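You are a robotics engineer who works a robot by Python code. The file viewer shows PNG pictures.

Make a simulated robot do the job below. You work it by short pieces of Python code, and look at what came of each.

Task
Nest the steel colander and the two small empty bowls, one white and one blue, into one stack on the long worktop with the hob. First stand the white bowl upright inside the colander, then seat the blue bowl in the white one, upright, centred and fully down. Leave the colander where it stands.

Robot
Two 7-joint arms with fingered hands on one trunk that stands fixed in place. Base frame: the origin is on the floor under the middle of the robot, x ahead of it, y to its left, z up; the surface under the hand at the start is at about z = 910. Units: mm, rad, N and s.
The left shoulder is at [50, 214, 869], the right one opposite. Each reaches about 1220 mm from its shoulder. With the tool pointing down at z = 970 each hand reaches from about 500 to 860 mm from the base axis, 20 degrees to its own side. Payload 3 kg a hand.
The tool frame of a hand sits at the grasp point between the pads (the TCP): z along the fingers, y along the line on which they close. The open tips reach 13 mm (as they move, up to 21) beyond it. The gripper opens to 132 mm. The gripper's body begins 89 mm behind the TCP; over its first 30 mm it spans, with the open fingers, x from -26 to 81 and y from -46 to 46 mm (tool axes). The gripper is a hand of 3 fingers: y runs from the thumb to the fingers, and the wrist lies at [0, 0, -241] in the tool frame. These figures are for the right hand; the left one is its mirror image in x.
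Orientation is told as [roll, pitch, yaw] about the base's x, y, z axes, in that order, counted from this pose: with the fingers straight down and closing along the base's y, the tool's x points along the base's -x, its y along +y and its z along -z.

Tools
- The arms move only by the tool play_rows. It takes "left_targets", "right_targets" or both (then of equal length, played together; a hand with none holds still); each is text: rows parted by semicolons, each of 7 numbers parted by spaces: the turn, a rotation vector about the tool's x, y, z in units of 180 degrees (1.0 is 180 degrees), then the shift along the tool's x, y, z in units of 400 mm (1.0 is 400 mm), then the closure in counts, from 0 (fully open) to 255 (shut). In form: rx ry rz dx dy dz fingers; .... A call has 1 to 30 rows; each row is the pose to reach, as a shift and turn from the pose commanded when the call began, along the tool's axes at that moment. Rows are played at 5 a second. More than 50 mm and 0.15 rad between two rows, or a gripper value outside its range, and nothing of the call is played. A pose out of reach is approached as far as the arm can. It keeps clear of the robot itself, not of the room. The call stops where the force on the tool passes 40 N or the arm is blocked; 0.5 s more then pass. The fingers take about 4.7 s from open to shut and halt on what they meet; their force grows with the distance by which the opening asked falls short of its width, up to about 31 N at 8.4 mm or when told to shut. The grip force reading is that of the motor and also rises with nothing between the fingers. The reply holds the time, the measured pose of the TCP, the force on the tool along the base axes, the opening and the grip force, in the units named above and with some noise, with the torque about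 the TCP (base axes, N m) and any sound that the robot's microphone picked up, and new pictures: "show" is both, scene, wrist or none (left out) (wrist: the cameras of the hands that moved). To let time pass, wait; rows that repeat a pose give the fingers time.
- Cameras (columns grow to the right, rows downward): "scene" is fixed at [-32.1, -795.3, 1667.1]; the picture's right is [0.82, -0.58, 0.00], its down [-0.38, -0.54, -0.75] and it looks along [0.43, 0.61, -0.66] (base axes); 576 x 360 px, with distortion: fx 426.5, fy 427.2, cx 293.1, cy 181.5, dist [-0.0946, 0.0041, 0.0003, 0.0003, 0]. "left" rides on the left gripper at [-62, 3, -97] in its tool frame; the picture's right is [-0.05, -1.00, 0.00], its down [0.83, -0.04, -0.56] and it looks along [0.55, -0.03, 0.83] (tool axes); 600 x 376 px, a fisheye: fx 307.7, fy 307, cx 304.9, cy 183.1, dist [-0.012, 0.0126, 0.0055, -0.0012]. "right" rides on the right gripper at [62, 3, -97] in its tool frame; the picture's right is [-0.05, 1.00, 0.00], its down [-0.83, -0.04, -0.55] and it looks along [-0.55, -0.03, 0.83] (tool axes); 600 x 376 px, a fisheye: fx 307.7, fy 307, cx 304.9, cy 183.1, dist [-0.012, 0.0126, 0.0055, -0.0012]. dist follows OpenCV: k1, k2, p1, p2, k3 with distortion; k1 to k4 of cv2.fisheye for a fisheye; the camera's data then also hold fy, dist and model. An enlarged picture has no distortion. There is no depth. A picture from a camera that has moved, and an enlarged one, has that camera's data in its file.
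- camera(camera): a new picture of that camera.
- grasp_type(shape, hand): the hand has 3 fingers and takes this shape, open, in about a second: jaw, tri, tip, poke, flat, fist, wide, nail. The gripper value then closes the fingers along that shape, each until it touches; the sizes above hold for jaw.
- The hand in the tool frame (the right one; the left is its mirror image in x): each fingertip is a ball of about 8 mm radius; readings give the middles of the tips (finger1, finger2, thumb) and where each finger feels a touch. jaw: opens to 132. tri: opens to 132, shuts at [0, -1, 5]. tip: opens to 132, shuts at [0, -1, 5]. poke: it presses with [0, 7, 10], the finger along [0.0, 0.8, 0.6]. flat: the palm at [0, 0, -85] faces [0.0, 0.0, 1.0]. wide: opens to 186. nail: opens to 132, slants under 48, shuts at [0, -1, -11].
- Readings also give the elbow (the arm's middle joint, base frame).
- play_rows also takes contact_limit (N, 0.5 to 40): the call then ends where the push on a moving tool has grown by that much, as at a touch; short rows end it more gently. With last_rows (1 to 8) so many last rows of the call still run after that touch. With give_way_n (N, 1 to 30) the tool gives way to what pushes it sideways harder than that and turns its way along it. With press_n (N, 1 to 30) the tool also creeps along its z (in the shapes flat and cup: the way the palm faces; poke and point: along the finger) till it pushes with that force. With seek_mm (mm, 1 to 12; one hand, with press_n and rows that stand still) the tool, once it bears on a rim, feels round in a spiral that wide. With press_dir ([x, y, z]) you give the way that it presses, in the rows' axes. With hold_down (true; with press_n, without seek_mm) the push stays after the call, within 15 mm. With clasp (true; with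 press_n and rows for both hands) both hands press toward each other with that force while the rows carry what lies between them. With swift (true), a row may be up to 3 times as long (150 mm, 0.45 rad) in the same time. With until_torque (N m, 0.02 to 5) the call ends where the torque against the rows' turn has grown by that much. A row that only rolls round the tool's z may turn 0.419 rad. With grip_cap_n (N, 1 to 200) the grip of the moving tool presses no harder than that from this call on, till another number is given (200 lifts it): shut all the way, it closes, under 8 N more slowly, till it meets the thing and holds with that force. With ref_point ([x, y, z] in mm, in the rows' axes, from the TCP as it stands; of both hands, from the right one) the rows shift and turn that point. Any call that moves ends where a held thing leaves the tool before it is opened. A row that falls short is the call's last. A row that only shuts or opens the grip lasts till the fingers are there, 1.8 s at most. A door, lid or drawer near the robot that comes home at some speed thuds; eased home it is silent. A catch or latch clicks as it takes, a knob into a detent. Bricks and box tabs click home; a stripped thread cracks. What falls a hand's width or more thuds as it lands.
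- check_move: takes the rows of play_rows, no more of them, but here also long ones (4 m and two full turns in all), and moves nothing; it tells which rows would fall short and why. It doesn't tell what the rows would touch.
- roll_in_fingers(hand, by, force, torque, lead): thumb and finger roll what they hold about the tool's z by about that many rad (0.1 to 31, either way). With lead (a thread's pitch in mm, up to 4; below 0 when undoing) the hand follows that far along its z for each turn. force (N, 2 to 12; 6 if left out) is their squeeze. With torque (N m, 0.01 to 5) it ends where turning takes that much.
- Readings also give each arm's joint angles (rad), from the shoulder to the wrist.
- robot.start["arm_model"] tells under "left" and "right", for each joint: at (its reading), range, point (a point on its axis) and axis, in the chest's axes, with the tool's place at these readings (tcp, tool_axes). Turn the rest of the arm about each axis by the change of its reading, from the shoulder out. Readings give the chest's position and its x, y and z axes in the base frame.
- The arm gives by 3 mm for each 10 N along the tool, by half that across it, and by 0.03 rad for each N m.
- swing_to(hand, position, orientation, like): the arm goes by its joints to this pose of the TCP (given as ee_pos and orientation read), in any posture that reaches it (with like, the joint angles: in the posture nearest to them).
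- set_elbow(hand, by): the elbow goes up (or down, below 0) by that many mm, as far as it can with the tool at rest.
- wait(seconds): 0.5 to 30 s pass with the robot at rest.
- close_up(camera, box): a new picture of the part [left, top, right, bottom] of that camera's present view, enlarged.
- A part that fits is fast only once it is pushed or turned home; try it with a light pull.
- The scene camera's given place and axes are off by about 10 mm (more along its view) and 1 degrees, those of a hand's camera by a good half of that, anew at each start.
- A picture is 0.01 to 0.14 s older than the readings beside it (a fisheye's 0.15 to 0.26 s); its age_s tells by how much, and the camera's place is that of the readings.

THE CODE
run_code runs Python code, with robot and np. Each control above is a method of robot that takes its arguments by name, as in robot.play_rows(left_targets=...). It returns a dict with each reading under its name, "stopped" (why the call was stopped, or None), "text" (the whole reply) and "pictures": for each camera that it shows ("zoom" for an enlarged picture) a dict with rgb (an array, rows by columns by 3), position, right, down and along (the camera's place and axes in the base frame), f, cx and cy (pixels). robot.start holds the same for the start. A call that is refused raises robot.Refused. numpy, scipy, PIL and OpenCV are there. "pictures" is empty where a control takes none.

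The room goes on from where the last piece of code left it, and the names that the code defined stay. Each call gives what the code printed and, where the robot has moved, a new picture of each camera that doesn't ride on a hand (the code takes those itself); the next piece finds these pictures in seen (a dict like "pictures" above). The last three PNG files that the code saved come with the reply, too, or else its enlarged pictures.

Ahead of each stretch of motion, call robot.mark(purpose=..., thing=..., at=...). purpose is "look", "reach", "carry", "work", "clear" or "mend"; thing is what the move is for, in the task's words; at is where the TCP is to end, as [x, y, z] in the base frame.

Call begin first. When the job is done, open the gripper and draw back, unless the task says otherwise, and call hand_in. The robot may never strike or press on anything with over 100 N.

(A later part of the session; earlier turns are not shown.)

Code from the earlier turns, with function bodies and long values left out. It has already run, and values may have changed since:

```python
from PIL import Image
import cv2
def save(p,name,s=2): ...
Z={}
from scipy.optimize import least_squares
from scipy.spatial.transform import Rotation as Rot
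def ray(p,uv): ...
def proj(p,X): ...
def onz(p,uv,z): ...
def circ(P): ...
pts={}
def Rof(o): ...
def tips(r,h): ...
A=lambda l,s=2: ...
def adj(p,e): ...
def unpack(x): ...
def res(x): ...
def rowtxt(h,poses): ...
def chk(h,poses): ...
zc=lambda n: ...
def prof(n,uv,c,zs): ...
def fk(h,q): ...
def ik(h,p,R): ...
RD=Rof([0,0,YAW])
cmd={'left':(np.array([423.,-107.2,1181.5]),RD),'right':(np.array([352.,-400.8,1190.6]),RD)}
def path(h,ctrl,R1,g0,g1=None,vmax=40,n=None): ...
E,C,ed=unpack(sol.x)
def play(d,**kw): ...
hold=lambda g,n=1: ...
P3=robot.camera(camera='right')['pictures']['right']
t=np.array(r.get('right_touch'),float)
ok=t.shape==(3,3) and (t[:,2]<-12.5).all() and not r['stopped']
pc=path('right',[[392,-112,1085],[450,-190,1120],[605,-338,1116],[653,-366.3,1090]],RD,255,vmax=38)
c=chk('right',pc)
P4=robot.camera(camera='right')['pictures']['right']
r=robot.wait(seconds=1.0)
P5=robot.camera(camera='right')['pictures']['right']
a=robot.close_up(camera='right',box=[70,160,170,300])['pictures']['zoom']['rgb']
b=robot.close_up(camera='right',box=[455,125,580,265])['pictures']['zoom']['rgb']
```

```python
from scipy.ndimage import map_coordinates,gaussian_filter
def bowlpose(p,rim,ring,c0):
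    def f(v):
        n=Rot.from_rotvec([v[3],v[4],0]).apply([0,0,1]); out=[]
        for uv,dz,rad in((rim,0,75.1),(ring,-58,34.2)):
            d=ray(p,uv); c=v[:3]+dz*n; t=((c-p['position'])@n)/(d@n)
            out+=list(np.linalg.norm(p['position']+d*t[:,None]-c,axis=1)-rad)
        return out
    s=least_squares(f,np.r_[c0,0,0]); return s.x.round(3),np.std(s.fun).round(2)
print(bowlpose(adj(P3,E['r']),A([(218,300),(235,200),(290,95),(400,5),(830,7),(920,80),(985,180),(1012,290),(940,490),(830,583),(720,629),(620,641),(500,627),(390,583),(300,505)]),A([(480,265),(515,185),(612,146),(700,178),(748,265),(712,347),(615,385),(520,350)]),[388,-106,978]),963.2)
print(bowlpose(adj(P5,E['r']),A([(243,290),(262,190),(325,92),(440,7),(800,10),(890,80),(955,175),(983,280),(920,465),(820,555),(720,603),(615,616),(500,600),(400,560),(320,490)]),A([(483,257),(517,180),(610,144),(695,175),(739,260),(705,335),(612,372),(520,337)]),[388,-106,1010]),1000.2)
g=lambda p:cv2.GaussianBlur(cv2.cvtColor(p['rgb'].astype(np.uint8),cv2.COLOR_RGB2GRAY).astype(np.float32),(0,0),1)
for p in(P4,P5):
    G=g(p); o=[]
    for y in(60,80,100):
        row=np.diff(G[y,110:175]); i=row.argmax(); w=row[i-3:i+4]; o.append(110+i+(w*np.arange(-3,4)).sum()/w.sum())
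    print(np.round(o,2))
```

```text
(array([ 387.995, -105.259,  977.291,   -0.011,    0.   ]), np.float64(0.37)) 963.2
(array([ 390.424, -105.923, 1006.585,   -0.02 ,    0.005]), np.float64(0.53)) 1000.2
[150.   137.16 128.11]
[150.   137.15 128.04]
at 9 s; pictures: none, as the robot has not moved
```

```python
def intool(p,uv,rr,x):
    q=adj(p,E['r']); R=Rof(rr['right_orientation']); o=R.T@(q['position']-rr['right_ee_pos']); d=ray(q,uv)@R
    return (o+d*((x-o[0])/d[:,0])[:,None]).round(1)
Fa=robot.close_up(camera='right',box=[70,160,170,300])['pictures']['zoom'];Fb=robot.close_up(camera='right',box=[455,125,580,265])['pictures']['zoom']
print('thumb dist',intool(Fa,[(282,175)],r,11),'mid',intool(Fa,[(258,390)],r,12.5))
print('f1 dist',intool(Fb,[(265,200)],r,22),'mid',intool(Fb,[(372,395)],r,23))
print(proj(adj(Fa,E['r']),tips(r,'right')),proj(adj(Fb,E['r']),tips(r,'right')))
ims=[]
for box in([85,165,150,235],[465,130,545,225]):
    q=robot.close_up(camera='right',box=box)['pictures']['zoom']
    im=(255*(q['rgb']/255.)**0.6).astype(np.uint8).copy()
    for u in proj(adj(q,E['r']),tips(r,'right')): cv2.circle(im,tuple(int(a) for a in u),4,(255,0,0),-1)
    for u in proj(adj(q,E['r']),np.array(r['right_ee_pos'])+np.array(r['right_touch'])@Rof(r['right_orientation']).T): cv2.circle(im,tuple(int(a) for a in u),4,(0,0,255),-1)
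    ims.append(im)
Image.fromarray(np.hstack(ims)).save('f.png')
ims=[(255*(robot.close_up(camera='left',box=b)['pictures']['zoom']['rgb']/255.)**0.6).astype(np.uint8) for b in([55,115,175,245],[440,150,545,285])]
Image.fromarray(np.hstack(ims)).save('f2.png')
```

```text
thumb dist [[ 11.  -72.3 -26.7]] mid [[ 12.5 -55.1 -54.1]]
f1 dist [[ 22.   70.8 -29.8]] mid [[ 23.   57.9 -58.4]]
[[1754.86506938  -45.53088735]
 [1693.87225673  133.48258273]
 [ 393.4083335   110.90659834]] [[ 150.6329348   142.02256716]
 [ 101.71912718  285.58424362]
 [-941.20116773  267.47920289]]
at 9 s; pictures: f.png, f2.png
```

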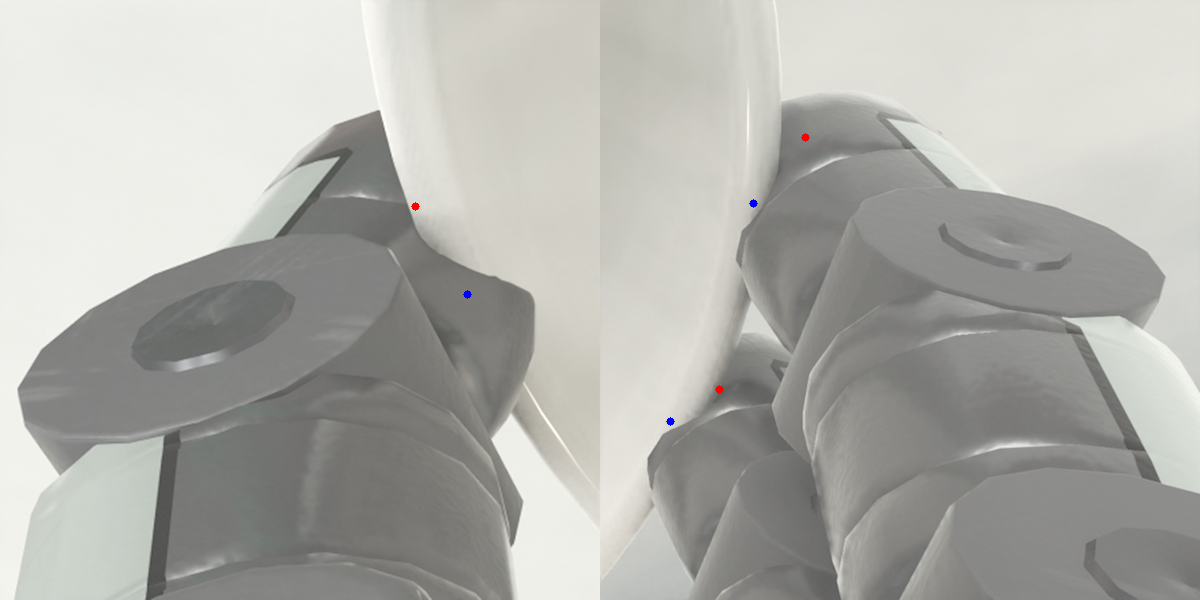

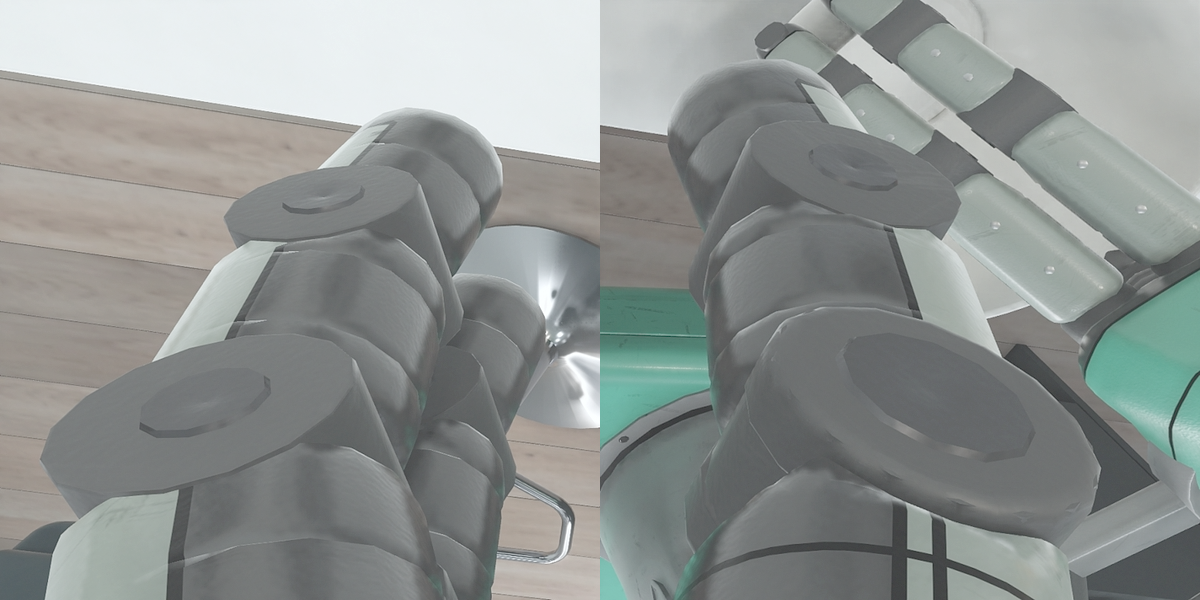

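```python
def edgepos(p):
    G=g(p); o=[]
    for y in(60,80,100):
        row=np.diff(G[y,110:175]); i=row.argmax(); w=row[max(i-3,0):i+4]; o.append(110+i+(w*np.arange(-3,4)).sum()/w.sum() if len(w)==7 else np.nan)
    return np.round(o,2)
r=play({'right':path('right',[[392,-111,1030]],RD,255,n=5)})
P6=robot.camera(camera='right')['pictures']['right']; e=edgepos(P6); print(e)
ok=not r['stopped'] and r['right_grip_width']>148.3 and np.abs(e-edgepos(P5)).max()<0.8
pc=path('right',[[408,-135,1105],[470,-208,1120],[600,-333,1118],[651,-365.2,1095]],RD,255,vmax=28)
c=chk('right',pc); print(ok,c['text'],len(pc))
if ok and 'every row' in c['text']:
    r=play({'right':pc})
P7=robot.camera(camera='right')['pictures']['right']; save(P7,'r.png')
Z['s3']=robot.close_up(camera='scene',box=[355,90,500,235])['pictures']['zoom']; save(Z['s3'],'s2.png')
```

```text
time_s: 10.2
right_ee_pos: [393.0, -110.2, 1029.5]
right_orientation: [-0.001, 0.001, -0.547]
right_contact_force: [-0.5, -0.6, -2.9]
right_moment: [0.0, 0.02, 0.01]
right_grip_width: 149.5
right_grip_force: 18.6
right_shape: wide
right_fingertips: [[11.7, 80.4, 0.7], [-11.6, 80.2, 1.1], [0.5, -80.8, -0.2]]
right_touch: [[10.2, 73.7, -4.2], [-11.2, 74.4, -3.8], [-0.5, -74.2, -9.3]]
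right_joint angles: [-0.103, -0.038, -0.291, 0.508, 0.602, 0.433, -1.176]
right_elbow: [169.9, -78.0, 1426.5]
right joints allow a turn about the tool's z of: [4.363, -2.967]
[147.86 134.94 125.99]
False every row is in reach
right fingertips at the last pose, as now bent (base frame): [[683.0, -291.0, 1094.0], [703.0, -303.0, 1094.0], [609.0, -434.0, 1095.0]] 20
at 10 s; pictures: scene, r.png, s2.png
```

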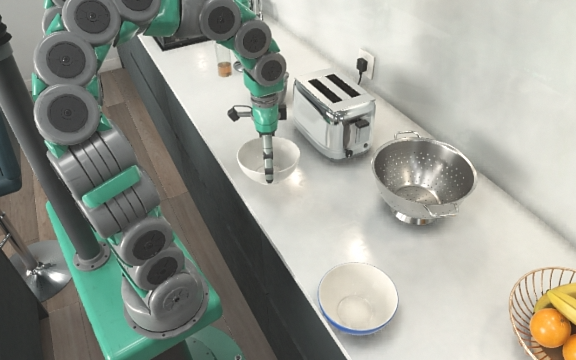

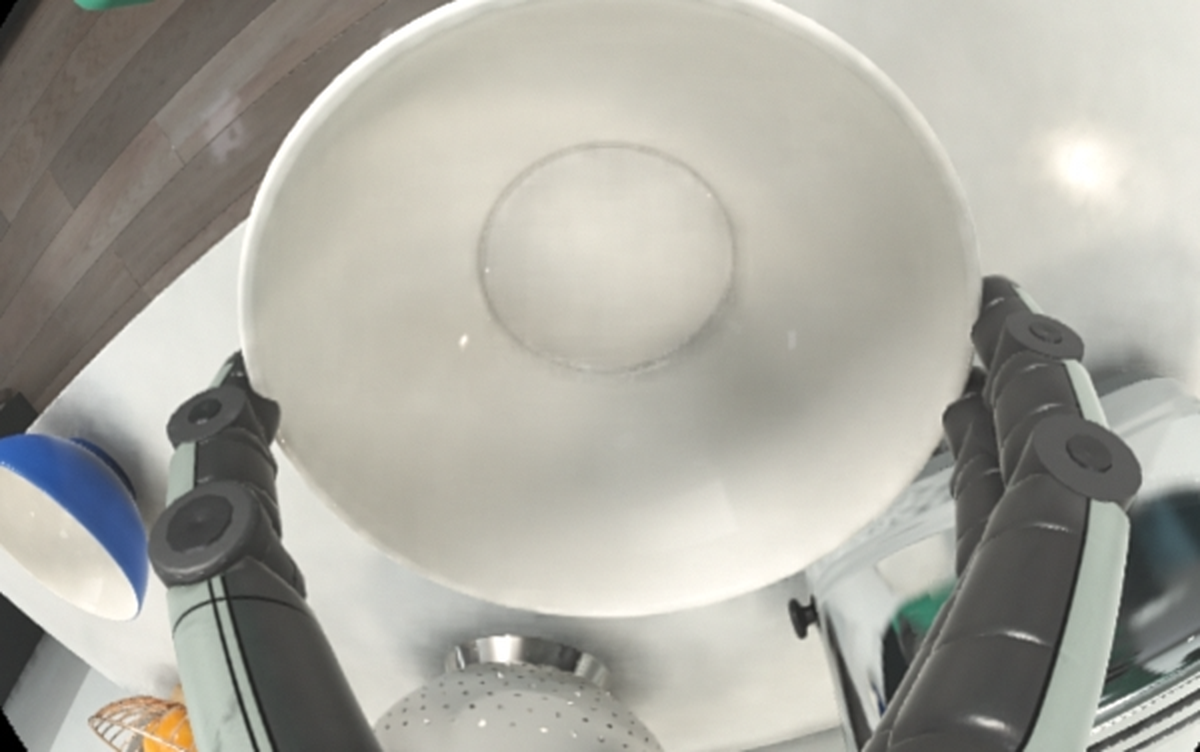

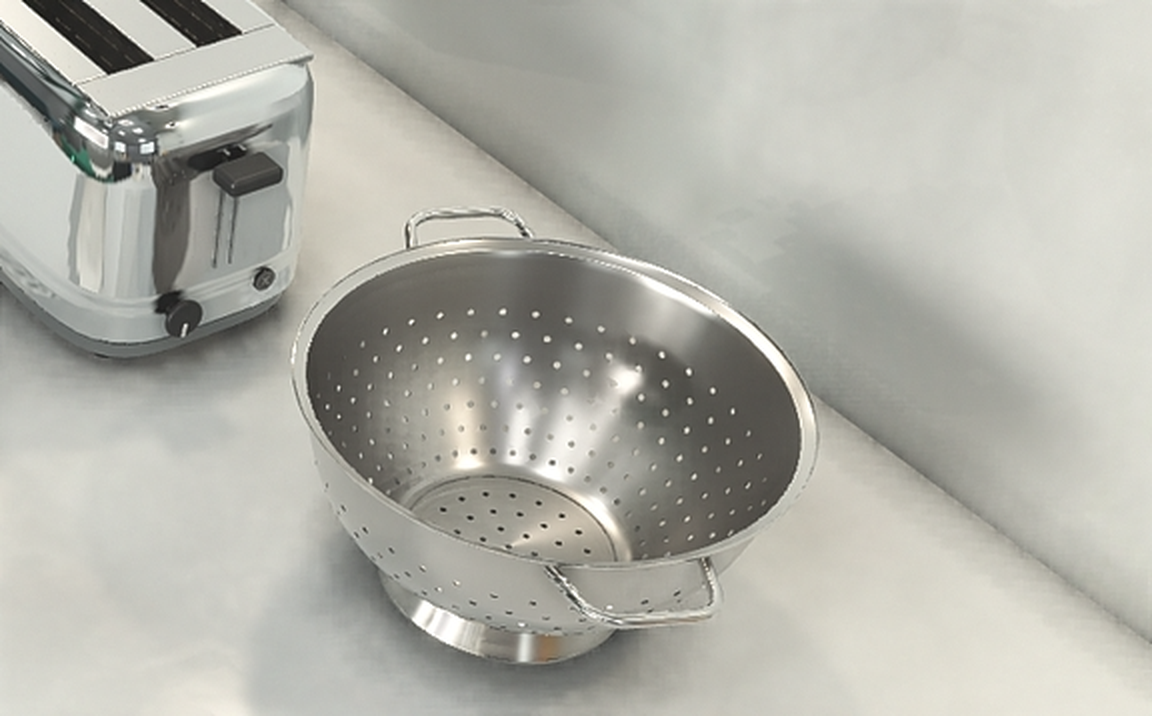

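```python
print(np.array([p[0] for p in pc]).round())
r=play({'right':pc})
P7=robot.camera(camera='right')['pictures']['right']; save(P7,'r.png')
Z['s3']=robot.close_up(camera='scene',box=[355,90,500,235])['pictures']['zoom']; save(Z['s3'],'s2.png')
```

```text
[[ 393. -112. 1033.]
 [ 394. -114. 1040.]
 [ 398. -119. 1052.]
 [ 403. -127. 1069.]
 [ 412. -138. 1089.]
 [ 425. -155. 1105.]
 [ 442. -175. 1113.]
 [ 460. -195. 1116.]
 [ 479. -215. 1118.]
 [ 498. -234. 1119.]
 [ 517. -253. 1119.]
 [ 537. -272. 1119.]
 [ 557. -291. 1118.]
 [ 577. -309. 1116.]
 [ 598. -326. 1112.]
 [ 617. -341. 1108.]
 [ 632. -352. 1103.]
 [ 642. -360. 1099.]
 [ 649. -364. 1096.]
 [ 651. -365. 1095.]]
time_s: 14.7
right_ee_pos: [652.5, -365.3, 1095.6]
right_orientation: [0.001, 0.001, -0.55]
right_contact_force: [-1.3, 0.7, -3.0]
right_moment: [0.0, 0.0, -0.03]
right_grip_width: 149.5
right_grip_force: 17.6
right_shape: wide
right_fingertips: [[11.7, 80.4, 0.7], [-11.6, 80.2, 1.1], [0.5, -80.8, -0.2]]
right_touch: [[10.0, 74.3, -3.6], [-11.4, 74.2, -3.8], [0.1, -74.0, -8.9]]
right_joint angles: [0.442, 0.208, -0.117, 0.182, 0.194, 0.592, -1.285]
right_elbow: [407.9, -299.2, 1398.5]
right joints allow a turn about the tool's z of: [4.189, -1.745]
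at 15 s; pictures: scene, r.png, s2.png
```

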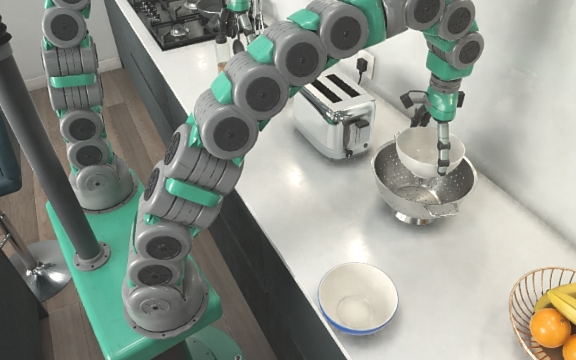

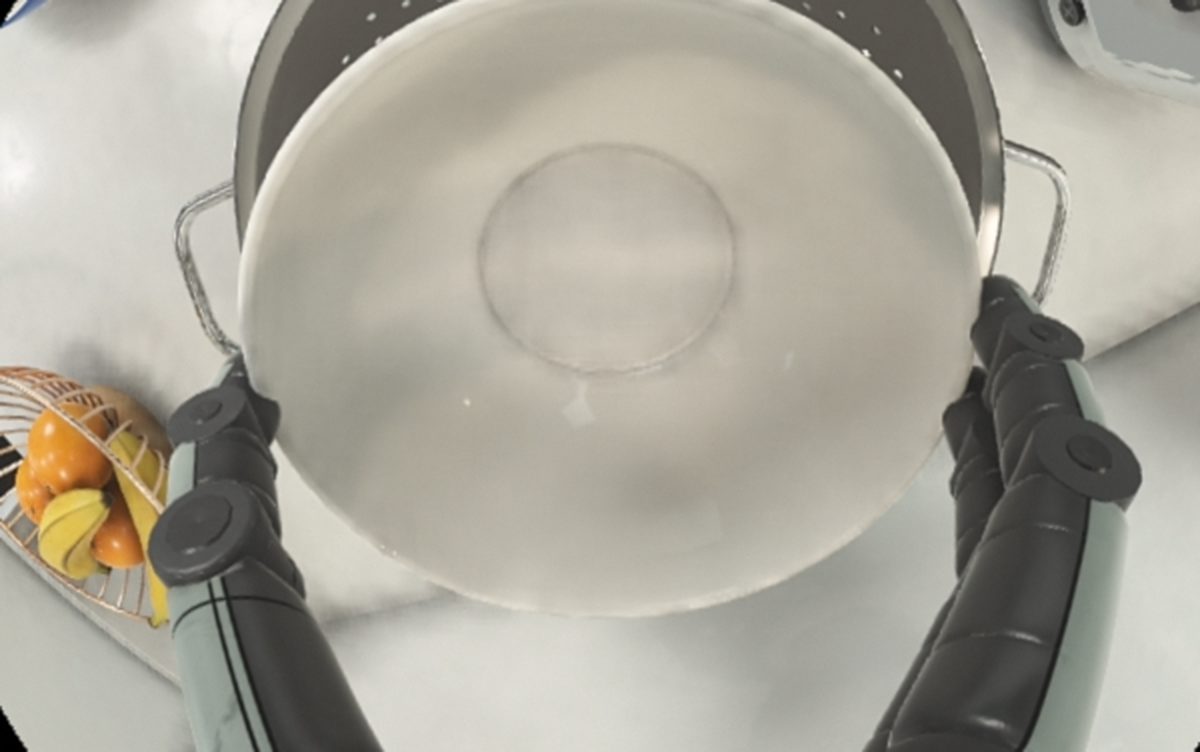

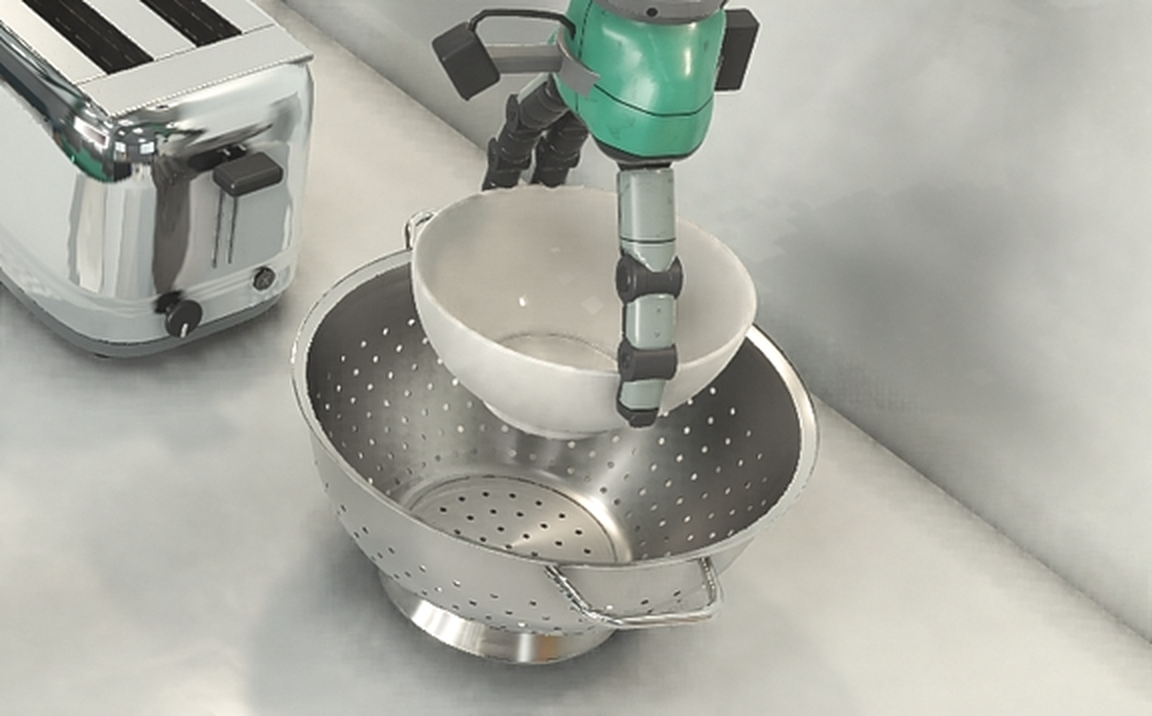

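```python
Z['r7']=P7
cr=A([(282,2),(256,50),(239,110),(233,170),(237,225),(958,3),(985,55),(1000,120),(1005,180),(1001,235),(993,268)])
for z in(1031,1034,1037): print(z,circ(onz(zc('r7'),cr,z)))
print(bowlpose(zc('r7'),A([(238,290),(258,190),(321,92),(436,7),(798,10),(888,80),(953,175),(981,280),(917,465),(818,555),(718,603),(612,616),(497,600),(397,560),(317,490)]),A([(479,257),(513,180),(606,144),(691,175),(735,260),(701,335),(608,372),(516,337)]),[653,-366,1100]))
sb=A([(411,262),(435,215),(490,191),(550,186),(700,225),(743,262),(757,300),(735,340),(690,363),(590,372),(510,353),(440,310)])
for z in(1100,1103): print(z,circ(onz(zc('s3'),sb,z)))
print(circ(onz(zc('sc'),pts['sc'],1034)))
```

```text
1031 [ 653.88965085 -365.93447179  122.47622025    0.30337931]
1034 [ 652.81336298 -365.23659623  120.21420886    0.2977762 ]
1037 [ 651.73707511 -364.53872067  117.95219748    0.29217309]
(array([ 652.022, -367.611, 1099.598,   -0.021,    0.008]), np.float64(0.55))
1100 [ 657.33782681 -365.9917577    72.87799793    2.18136912]
1103 [ 653.72084053 -368.23027001   72.49152458    2.16980128]
[ 653.31920395 -366.66480143  120.07534798    0.81384355]
at 15 s; pictures: none, as the robot has not moved
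```

```python
r=play({'right':path('right',[[651,-363.5,1002]],RD,255,vmax=20)})
if not r['stopped']:
    p0=cmd['right'][0]
    r=play({'right':[(p0-[0,0,2*i],RD,255) for i in range(1,11)]},contact_limit=3.0)
P8=robot.camera(camera='right')['pictures']['right']; save(P8,'r.png')
Z['s3']=robot.close_up(camera='scene',box=[355,90,500,235])['pictures']['zoom']; save(Z['s3'],'s2.png')
```

```text
time_s: 16.6
right_ee_pos: [650.9, -362.3, 1000.8]
right_orientation: [0.001, 0.001, -0.55]
right_contact_force: [-0.1, -0.2, -2.9]
right_moment: [0.01, 0.02, -0.04]
right_grip_width: 149.5
right_grip_force: 17.5
right_shape: wide
right_fingertips: [[11.7, 80.4, 0.7], [-11.6, 80.2, 1.1], [0.5, -80.8, -0.2]]
right_touch: [[10.3, 74.1, -4.2], [-11.0, 73.6, -4.3], [-0.5, -74.0, -9.1]]
right_joint angles: [0.41, 0.206, -0.122, 0.262, 0.201, 0.487, -1.311]
right_elbow: [423.2, -297.5, 1367.9]
right joints allow a turn about the tool's z of: [4.363, -1.745]
time_s: 18.3
right_ee_pos: [650.7, -363.0, 993.8]
right_orientation: [0.002, 0.001, -0.549]
right_contact_force: [-0.3, -0.9, -1.2]
right_moment: [0.04, 0.0, 0.03]
right_grip_width: 148.2
right_grip_force: 18.2
right_shape: wide
right_fingertips: [[11.7, 80.4, 0.7], [-11.6, 80.2, 1.1], [0.5, -80.8, -0.2]]
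right_touch: [[9.3, 74.2, -4.1], [-10.9, 73.8, -3.9], [0.0, -74.5, -8.6]]
right_joint angles: [0.407, 0.206, -0.122, 0.269, 0.201, 0.48, -1.314]
right_elbow: [424.3, -293.7, 1366.8]
right joints allow a turn about the tool's z of: [4.363, -1.745]
stopped in row 6 (right hand): the force on the tool changed by as much as was asked; the commanded pose now lies on the row's line, as far along as the tool got
at 18 s; pictures: scene, r.png, s2.png
```

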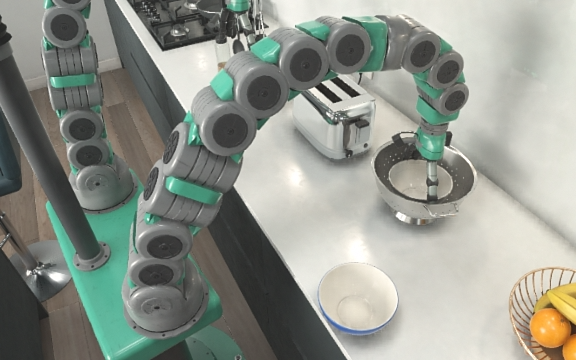

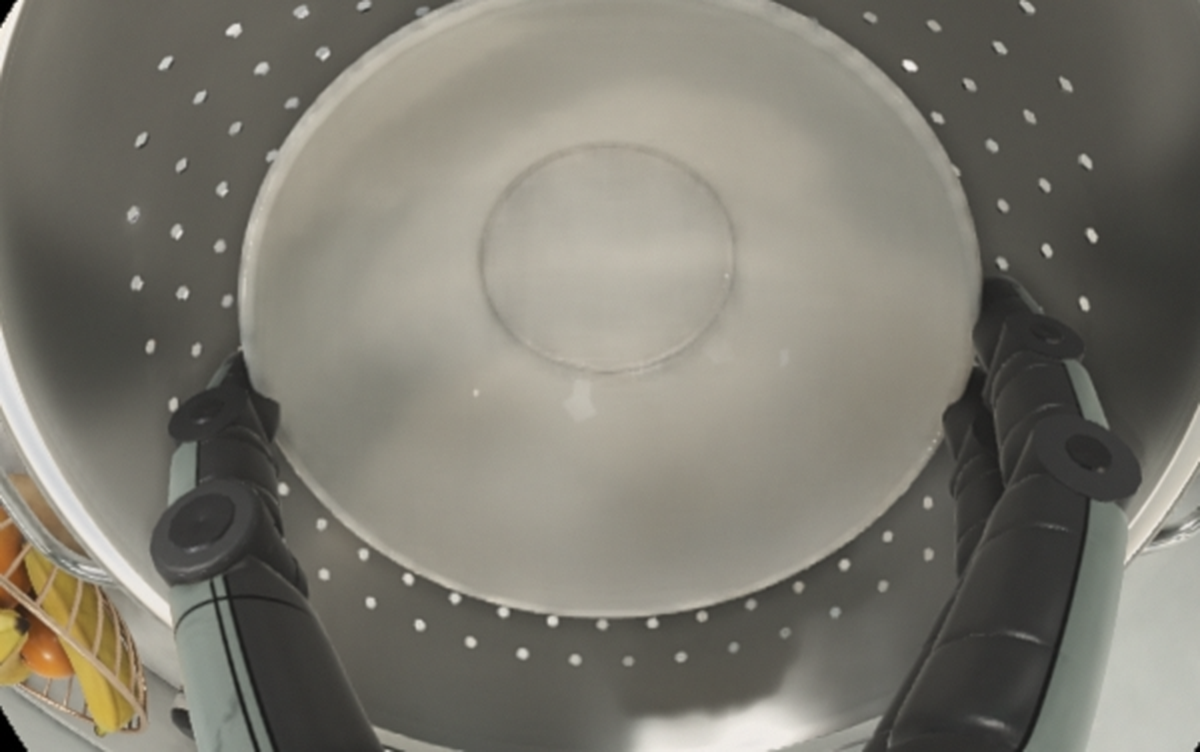

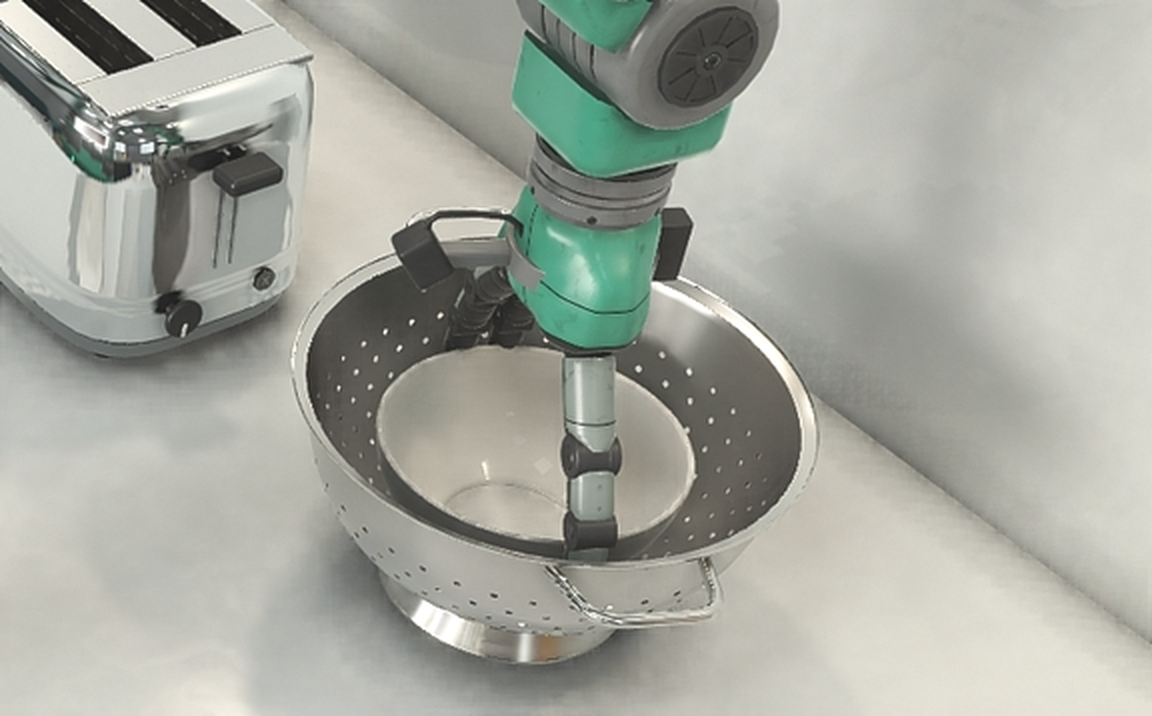

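```python
cmd['right']=(np.array([651,-363.5,994.0]),RD)
robot.mark(purpose='clear',thing='white bowl',at=[651,-363,1075])
r=play({'right':hold(28,1)})
if r['right_grip_width']>160:
    r=play({'right':path('right',[[651,-363.5,1075]],RD,28,vmax=28)})
P9=robot.camera(camera='right')['pictures']['right']; save(P9,'r.png')
Z['s3']=robot.close_up(camera='scene',box=[355,90,500,235])['pictures']['zoom']; save(Z['s3'],'s2.png')
Z['r9z']=robot.close_up(camera='right',box=[175,0,450,250])['pictures']['zoom']; save(Z['r9z'],'z.png')
```

```text
time_s: 19.6
right_ee_pos: [651.5, -363.7, 995.7]
right_orientation: [0.0, 0.0, -0.551]
right_contact_force: [0.0, -0.9, 0.2]
right_mean force: [-0.62, 0.15, -0.1]
right_moment: [-0.01, -0.02, 0.04]
right_grip_width: 166.1
right_grip_force: 0.0
right_shape: wide
right_fingertips: [[11.5, 89.6, -4.5], [-12.3, 90.8, -5.0], [0.7, -92.1, -6.7]]
right_joint angles: [0.408, 0.206, -0.122, 0.267, 0.199, 0.48, -1.312]
right_elbow: [420.9, -293.9, 1366.1]
right joints allow a turn about the tool's z of: [4.363, -1.745]
time_s: 20.8
right_ee_pos: [650.9, -361.5, 1074.3]
right_orientation: [0.0, -0.002, -0.551]
right_contact_force: [-0.7, 0.1, 0.1]
right_moment: [0.01, 0.01, 0.0]
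right_grip_width: 166.9
right_grip_force: 0.0
right_shape: wide
right_fingertips: [[11.5, 89.6, -4.5], [-12.1, 90.8, -6.3], [0.7, -92.1, -6.7]]
right_joint angles: [0.415, 0.204, -0.108, 0.204, 0.178, 0.565, -1.288]
right_elbow: [408.0, -298.4, 1393.7]
right joints allow a turn about the tool's z of: [4.189, -1.745]
at 21 s; pictures: scene, r.png, s2.png, z.png
```

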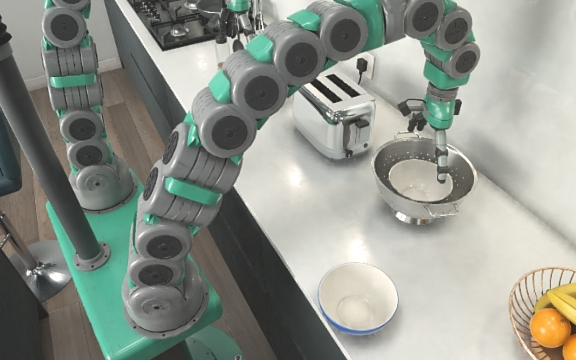

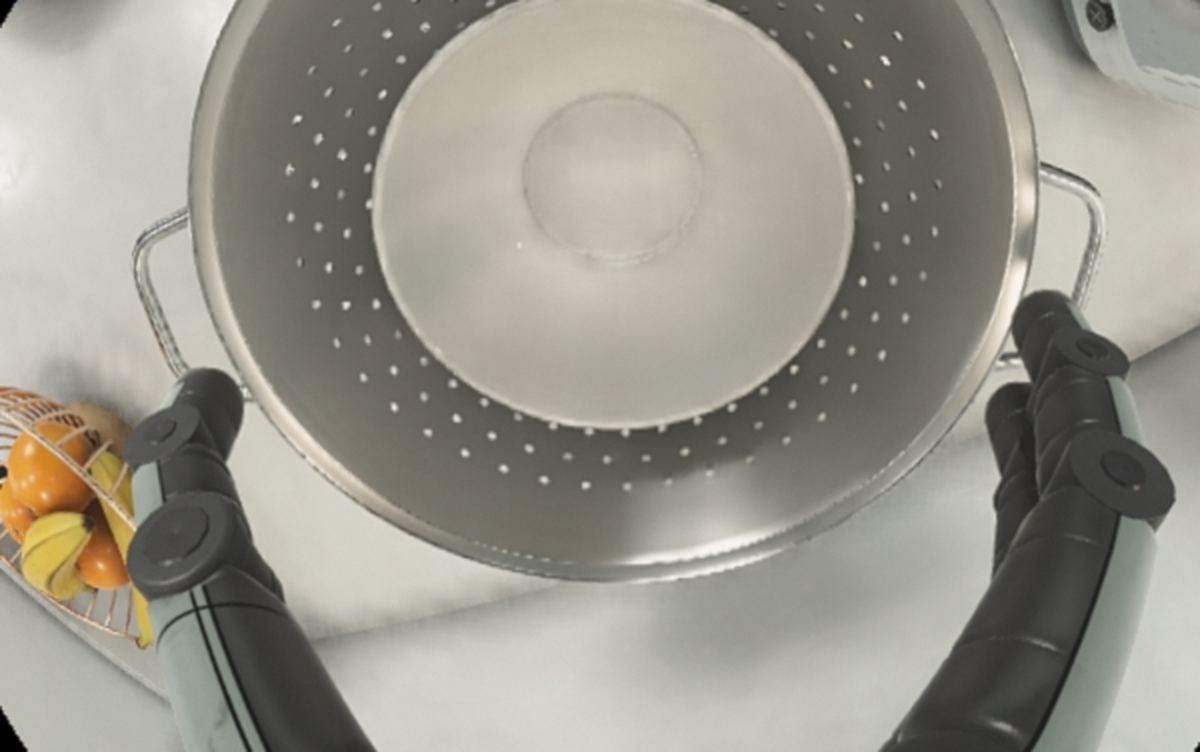

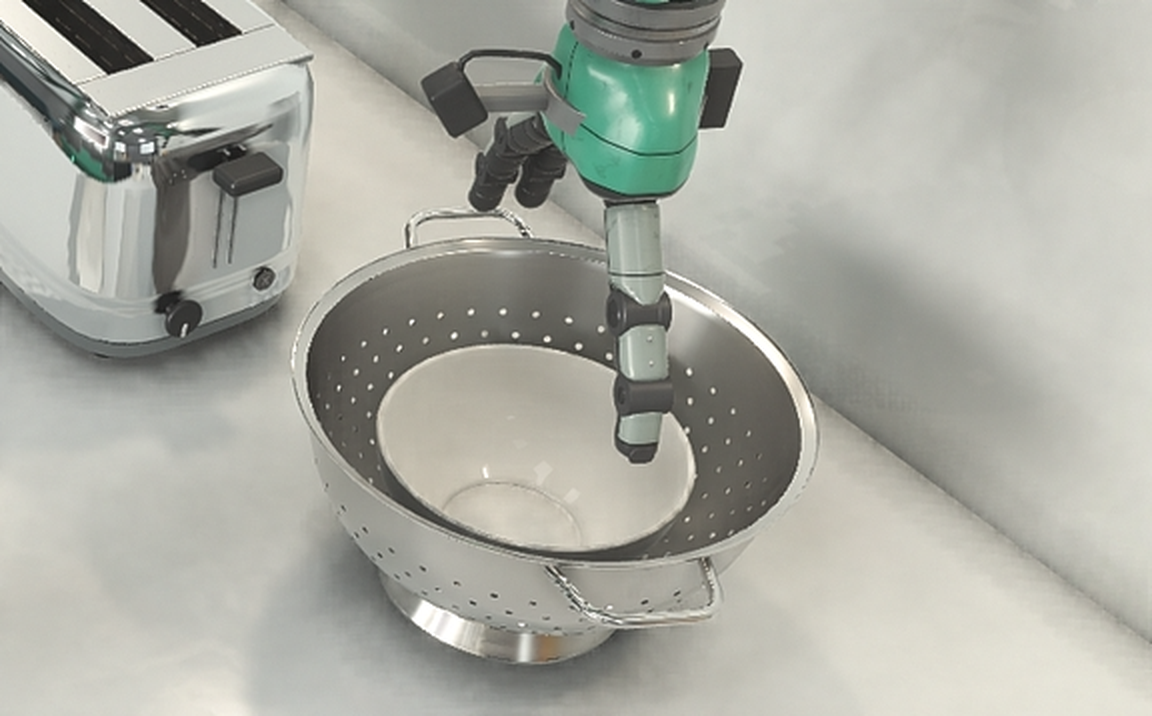

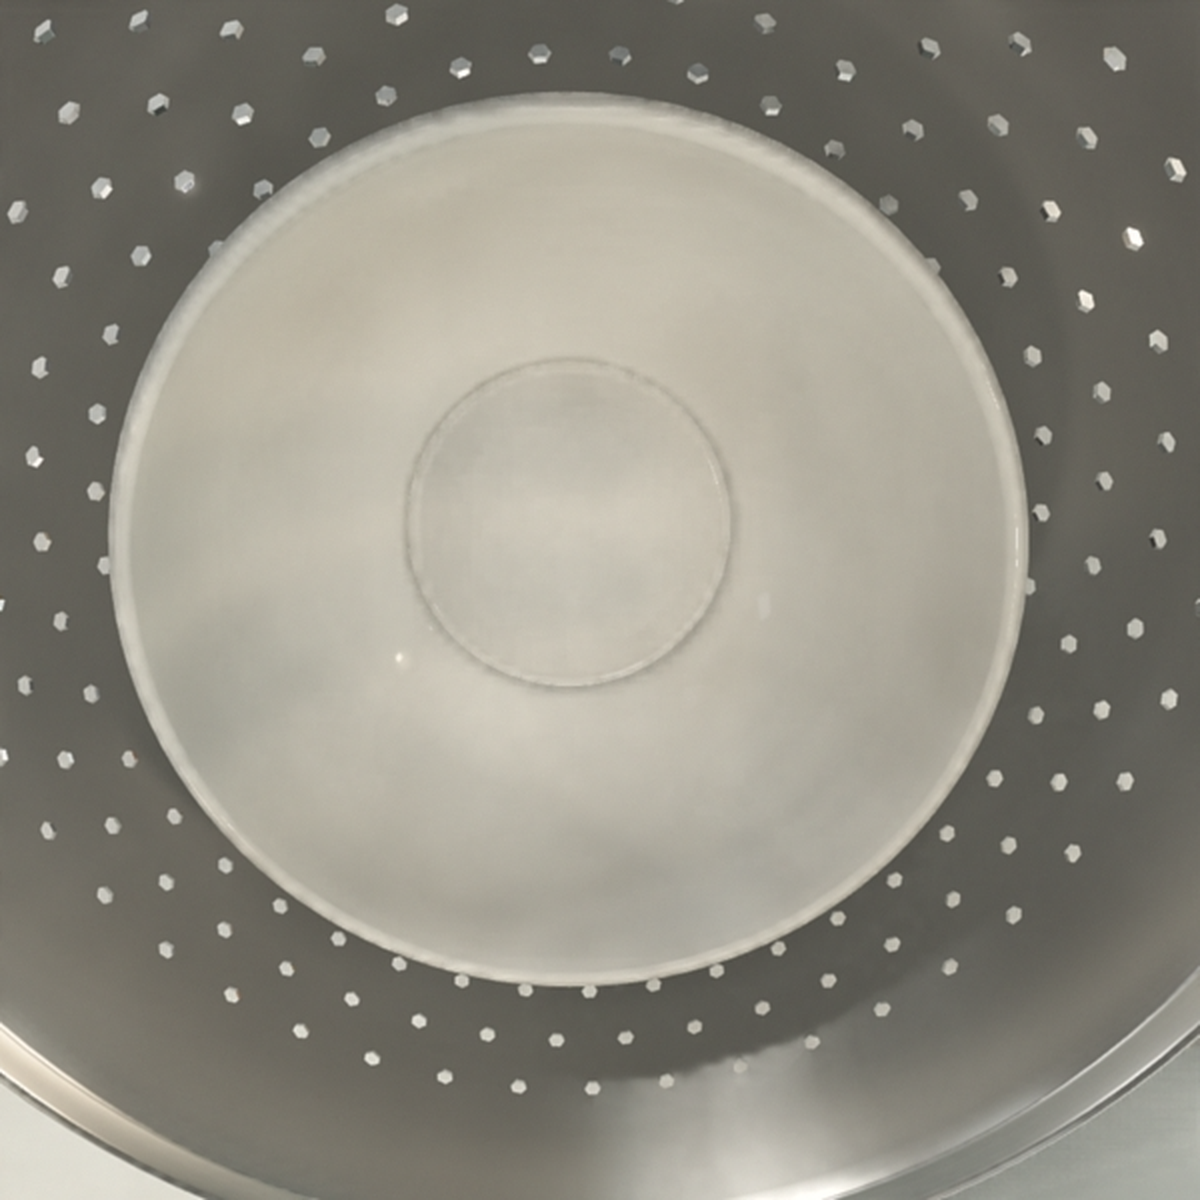

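```python
WR=A([(108,540),(135,385),(215,255),(330,155),(450,105),(570,91),(700,110),(820,165),(935,268),(1005,400),(1029,545),(1000,700),(930,820),(830,915),(700,970),(570,987),(440,970),(310,908),(200,810),(135,680)])
WI=A([(406,520),(455,402),(570,357),(686,404),(733,520),(686,640),(570,688),(452,638)])
Wp=bowlpose(zc('r9z'),WR,WI,[653,-366,1000]); print(Wp, circ(onz(zc('r9z'),WR,Wp[0][2])),r['right_ee_pos'],Z['r9z']['position']-r['right_ee_pos'])
robot.mark(purpose='reach',thing='blue bowl',at=[333,-498,969])
pb=path('right',[[480,-437,1085],[336,-497,1070],[333.3,-498.3,1005]],RD,28,8,vmax=42)
print(np.array([p[0] for p in pb]).round()); c=chk('right',pb); print(c['text'])
if 'every row' in c['text']: r=play({'right':pb})
P10=robot.camera(camera='right')['pictures']['right']; save(P10,'r.png')
Z['s4']=robot.close_up(camera='scene',box=[295,210,420,350])['pictures']['zoom']; save(Z['s4'],'s2.png')
```

```text
(array([ 653.048, -364.105, 1003.19 ,    0.018,    0.005]), np.float64(0.39)) [ 652.97344408 -363.52891265   74.79696025    0.3482362 ] [650.9, -361.5, 1074.3] [-50.7  34.3  97.9]
[[ 645. -366. 1075.]
 [ 629. -373. 1076.]
 [ 601. -385. 1078.]
 [ 565. -400. 1079.]
 [ 529. -416. 1080.]
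 [ 492. -431. 1081.]
 [ 456. -447. 1080.]
 [ 419. -462. 1079.]
 [ 383. -477. 1073.]
 [ 352. -490. 1054.]
 [ 337. -497. 1029.]
 [ 334. -498. 1011.]
 [ 333. -498. 1005.]]
every row is in reach
right fingertips at the last pose, as now bent (base frame): [[370.0, -415.0, 1010.0], [391.0, -427.0, 1011.0], [285.0, -577.0, 1012.0]]
time_s: 23.7
right_ee_pos: [332.5, -497.7, 1005.3]
right_orientation: [0.001, 0.004, -0.549]
right_contact_force: [0.0, 1.2, -0.4]
right_moment: [0.0, 0.0, -0.01]
right_grip_width: 179.4
right_grip_force: 0.0
right_shape: wide
right_fingertips: [[12.2, 98.2, -9.9], [-11.8, 99.2, -9.8], [0.2, -99.0, -12.7]]
right_joint angles: [0.75, 0.017, 0.056, 0.496, -0.124, 0.37, -1.723]
right_elbow: [177.3, -365.4, 1438.1]
right joints allow a turn about the tool's z of: [5.411, -1.92]
at 24 s; pictures: scene, r.png, s2.png
```

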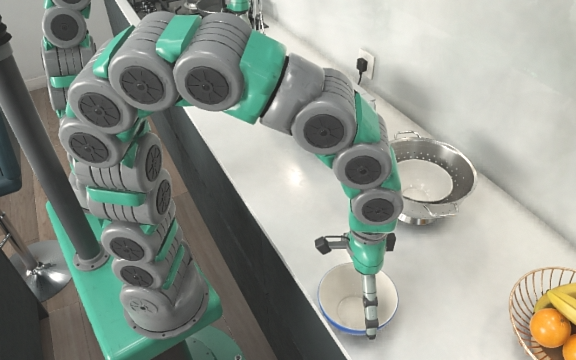

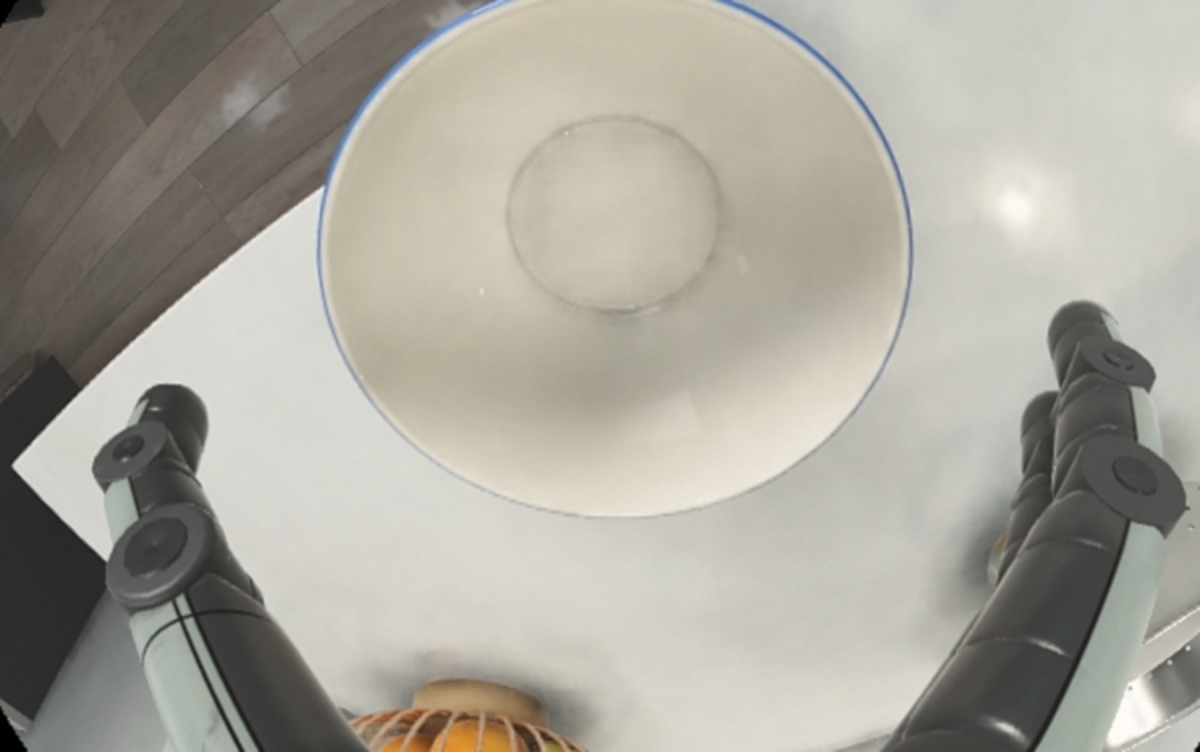

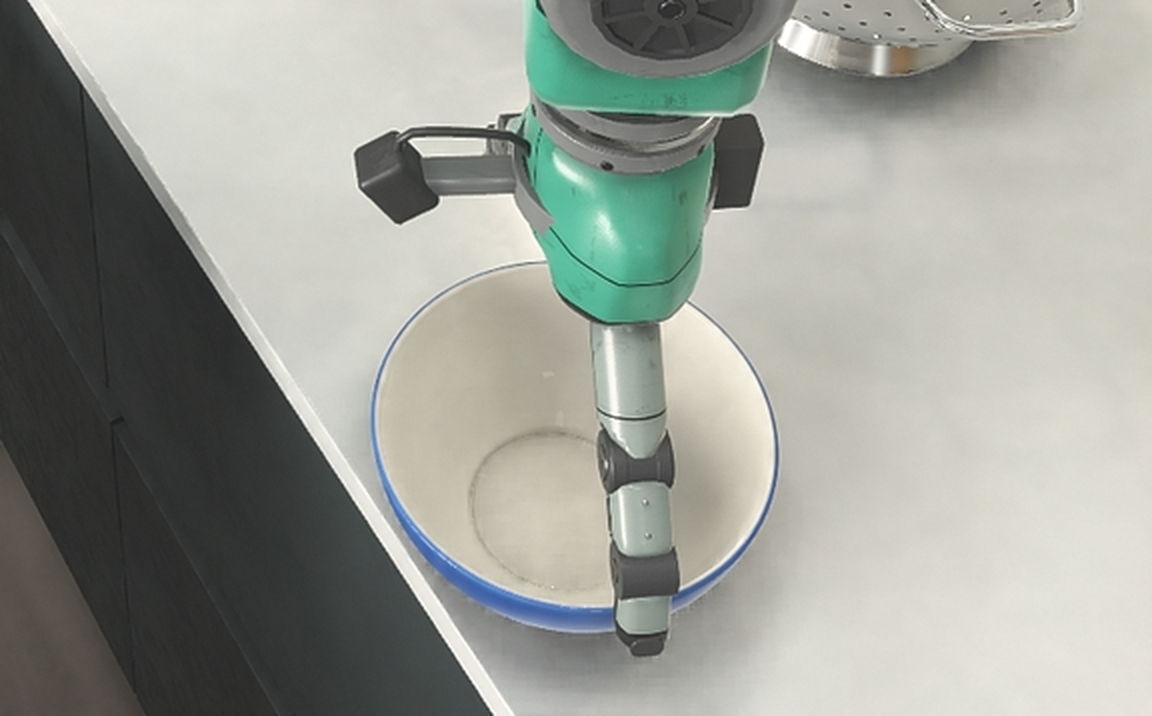

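```python
Z['r10']=P10
b1=A([(317,250),(329,170),(367,96),(430,37),(495,2),(735,3),(810,47),(872,115),(904,185),(913,255),(895,345),(850,415),(780,474),(700,508),(615,518),(520,505),(440,466),(370,400),(330,325)])
cb=circ(onz(zc('r10'),b1,978)); print(cb)
assert np.linalg.norm(cb[:2]-[333.3,-498.3])<5
r=play({'right':path('right',[[cb[0],cb[1],968]],RD,8,24,n=4)})
if not r['stopped']: r=play({'right':hold(255,1)},grip_cap_n=18)
P11=robot.camera(camera='right')['pictures']['right']; save(P11,'r.png')
```

```text
[ 333.04993521 -498.47823462   73.23336762    0.30200395]
time_s: 25.0
right_ee_pos: [332.5, -497.5, 966.5]
right_orientation: [0.001, 0.004, -0.549]
right_contact_force: [-0.5, 0.8, 0.0]
right_moment: [-0.02, -0.01, -0.04]
right_grip_width: 168.5
right_grip_force: 0.1
right_shape: wide
right_fingertips: [[12.0, 90.2, -5.2], [-12.6, 90.4, -5.4], [0.8, -93.4, -8.2]]
right_joint angles: [0.757, 0.03, 0.056, 0.52, -0.134, 0.328, -1.714]
right_elbow: [188.9, -379.7, 1420.5]
right joints allow a turn about the tool's z of: [5.411, -1.745]
time_s: 26.6
right_ee_pos: [334.0, -498.6, 968.4]
right_orientation: [0.001, 0.002, -0.549]
right_contact_force: [0.4, 0.1, 2.9]
right_mean force: [0.35, 0.4, 1.49]
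right_moment: [0.0, 0.01, -0.01]
right_grip_width: 148.2
right_grip_force: 17.7
right_shape: wide
right_fingertips: [[11.8, 81.0, 1.3], [-12.3, 80.5, 1.1], [-1.1, -82.4, -0.7]]
right_touch: [[10.9, 73.6, -9.4], [-10.3, 72.4, -10.4], [1.0, -75.3, -10.0]]
right_joint angles: [0.757, 0.03, 0.056, 0.518, -0.134, 0.328, -1.714]
right_elbow: [190.8, -378.0, 1419.7]
right joints allow a turn about the tool's z of: [5.411, -1.745]
at 27 s; pictures: scene, r.png
```

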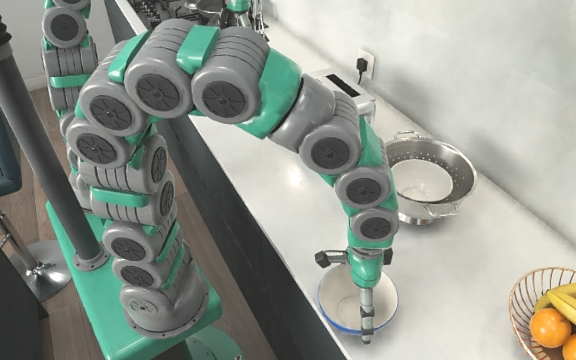

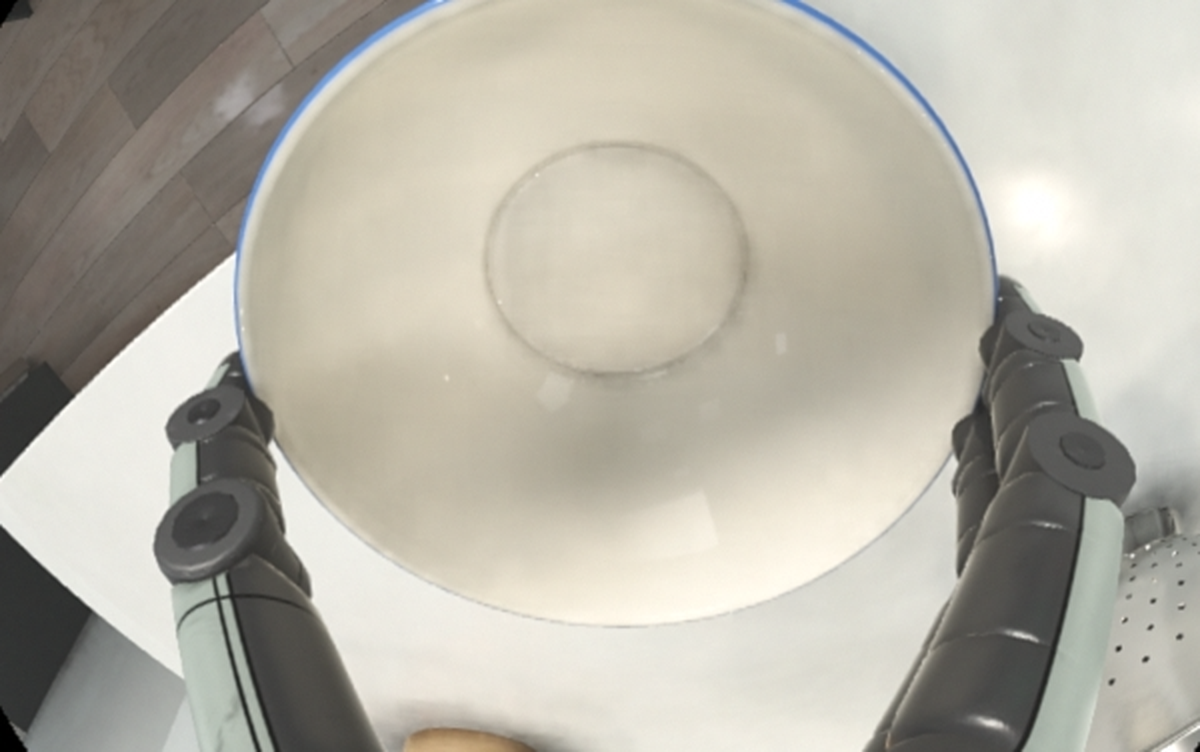

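```python
robot.mark(purpose='carry',thing='blue bowl',at=[652,-364,1007])
r=play({'right':path('right',[[cb[0]+2,cb[1]+1,1000]],RD,255,n=5)})
P12=robot.camera(camera='right')['pictures']['right']; save(P12,'r.png')
```

```text
time_s: 28.1
right_ee_pos: [334.3, -497.8, 1000.4]
right_orientation: [0.001, 0.002, -0.549]
right_contact_force: [0.0, -0.3, -2.7]
right_moment: [0.0, -0.01, 0.01]
right_grip_width: 147.2
right_grip_force: 17.7
right_shape: wide
right_fingertips: [[12.2, 80.4, 2.3], [-12.3, 80.5, 1.1], [-0.2, -82.9, -0.6]]
right_touch: [[10.5, 73.0, -8.9], [-10.0, 72.7, -7.9], [1.0, -75.1, -8.8]]
right_joint angles: [0.744, 0.019, 0.061, 0.497, -0.138, 0.365, -1.709]
right_elbow: [179.8, -369.9, 1434.6]
right joints allow a turn about the tool's z of: [5.411, -1.745]
at 28 s; pictures: scene, r.png
```

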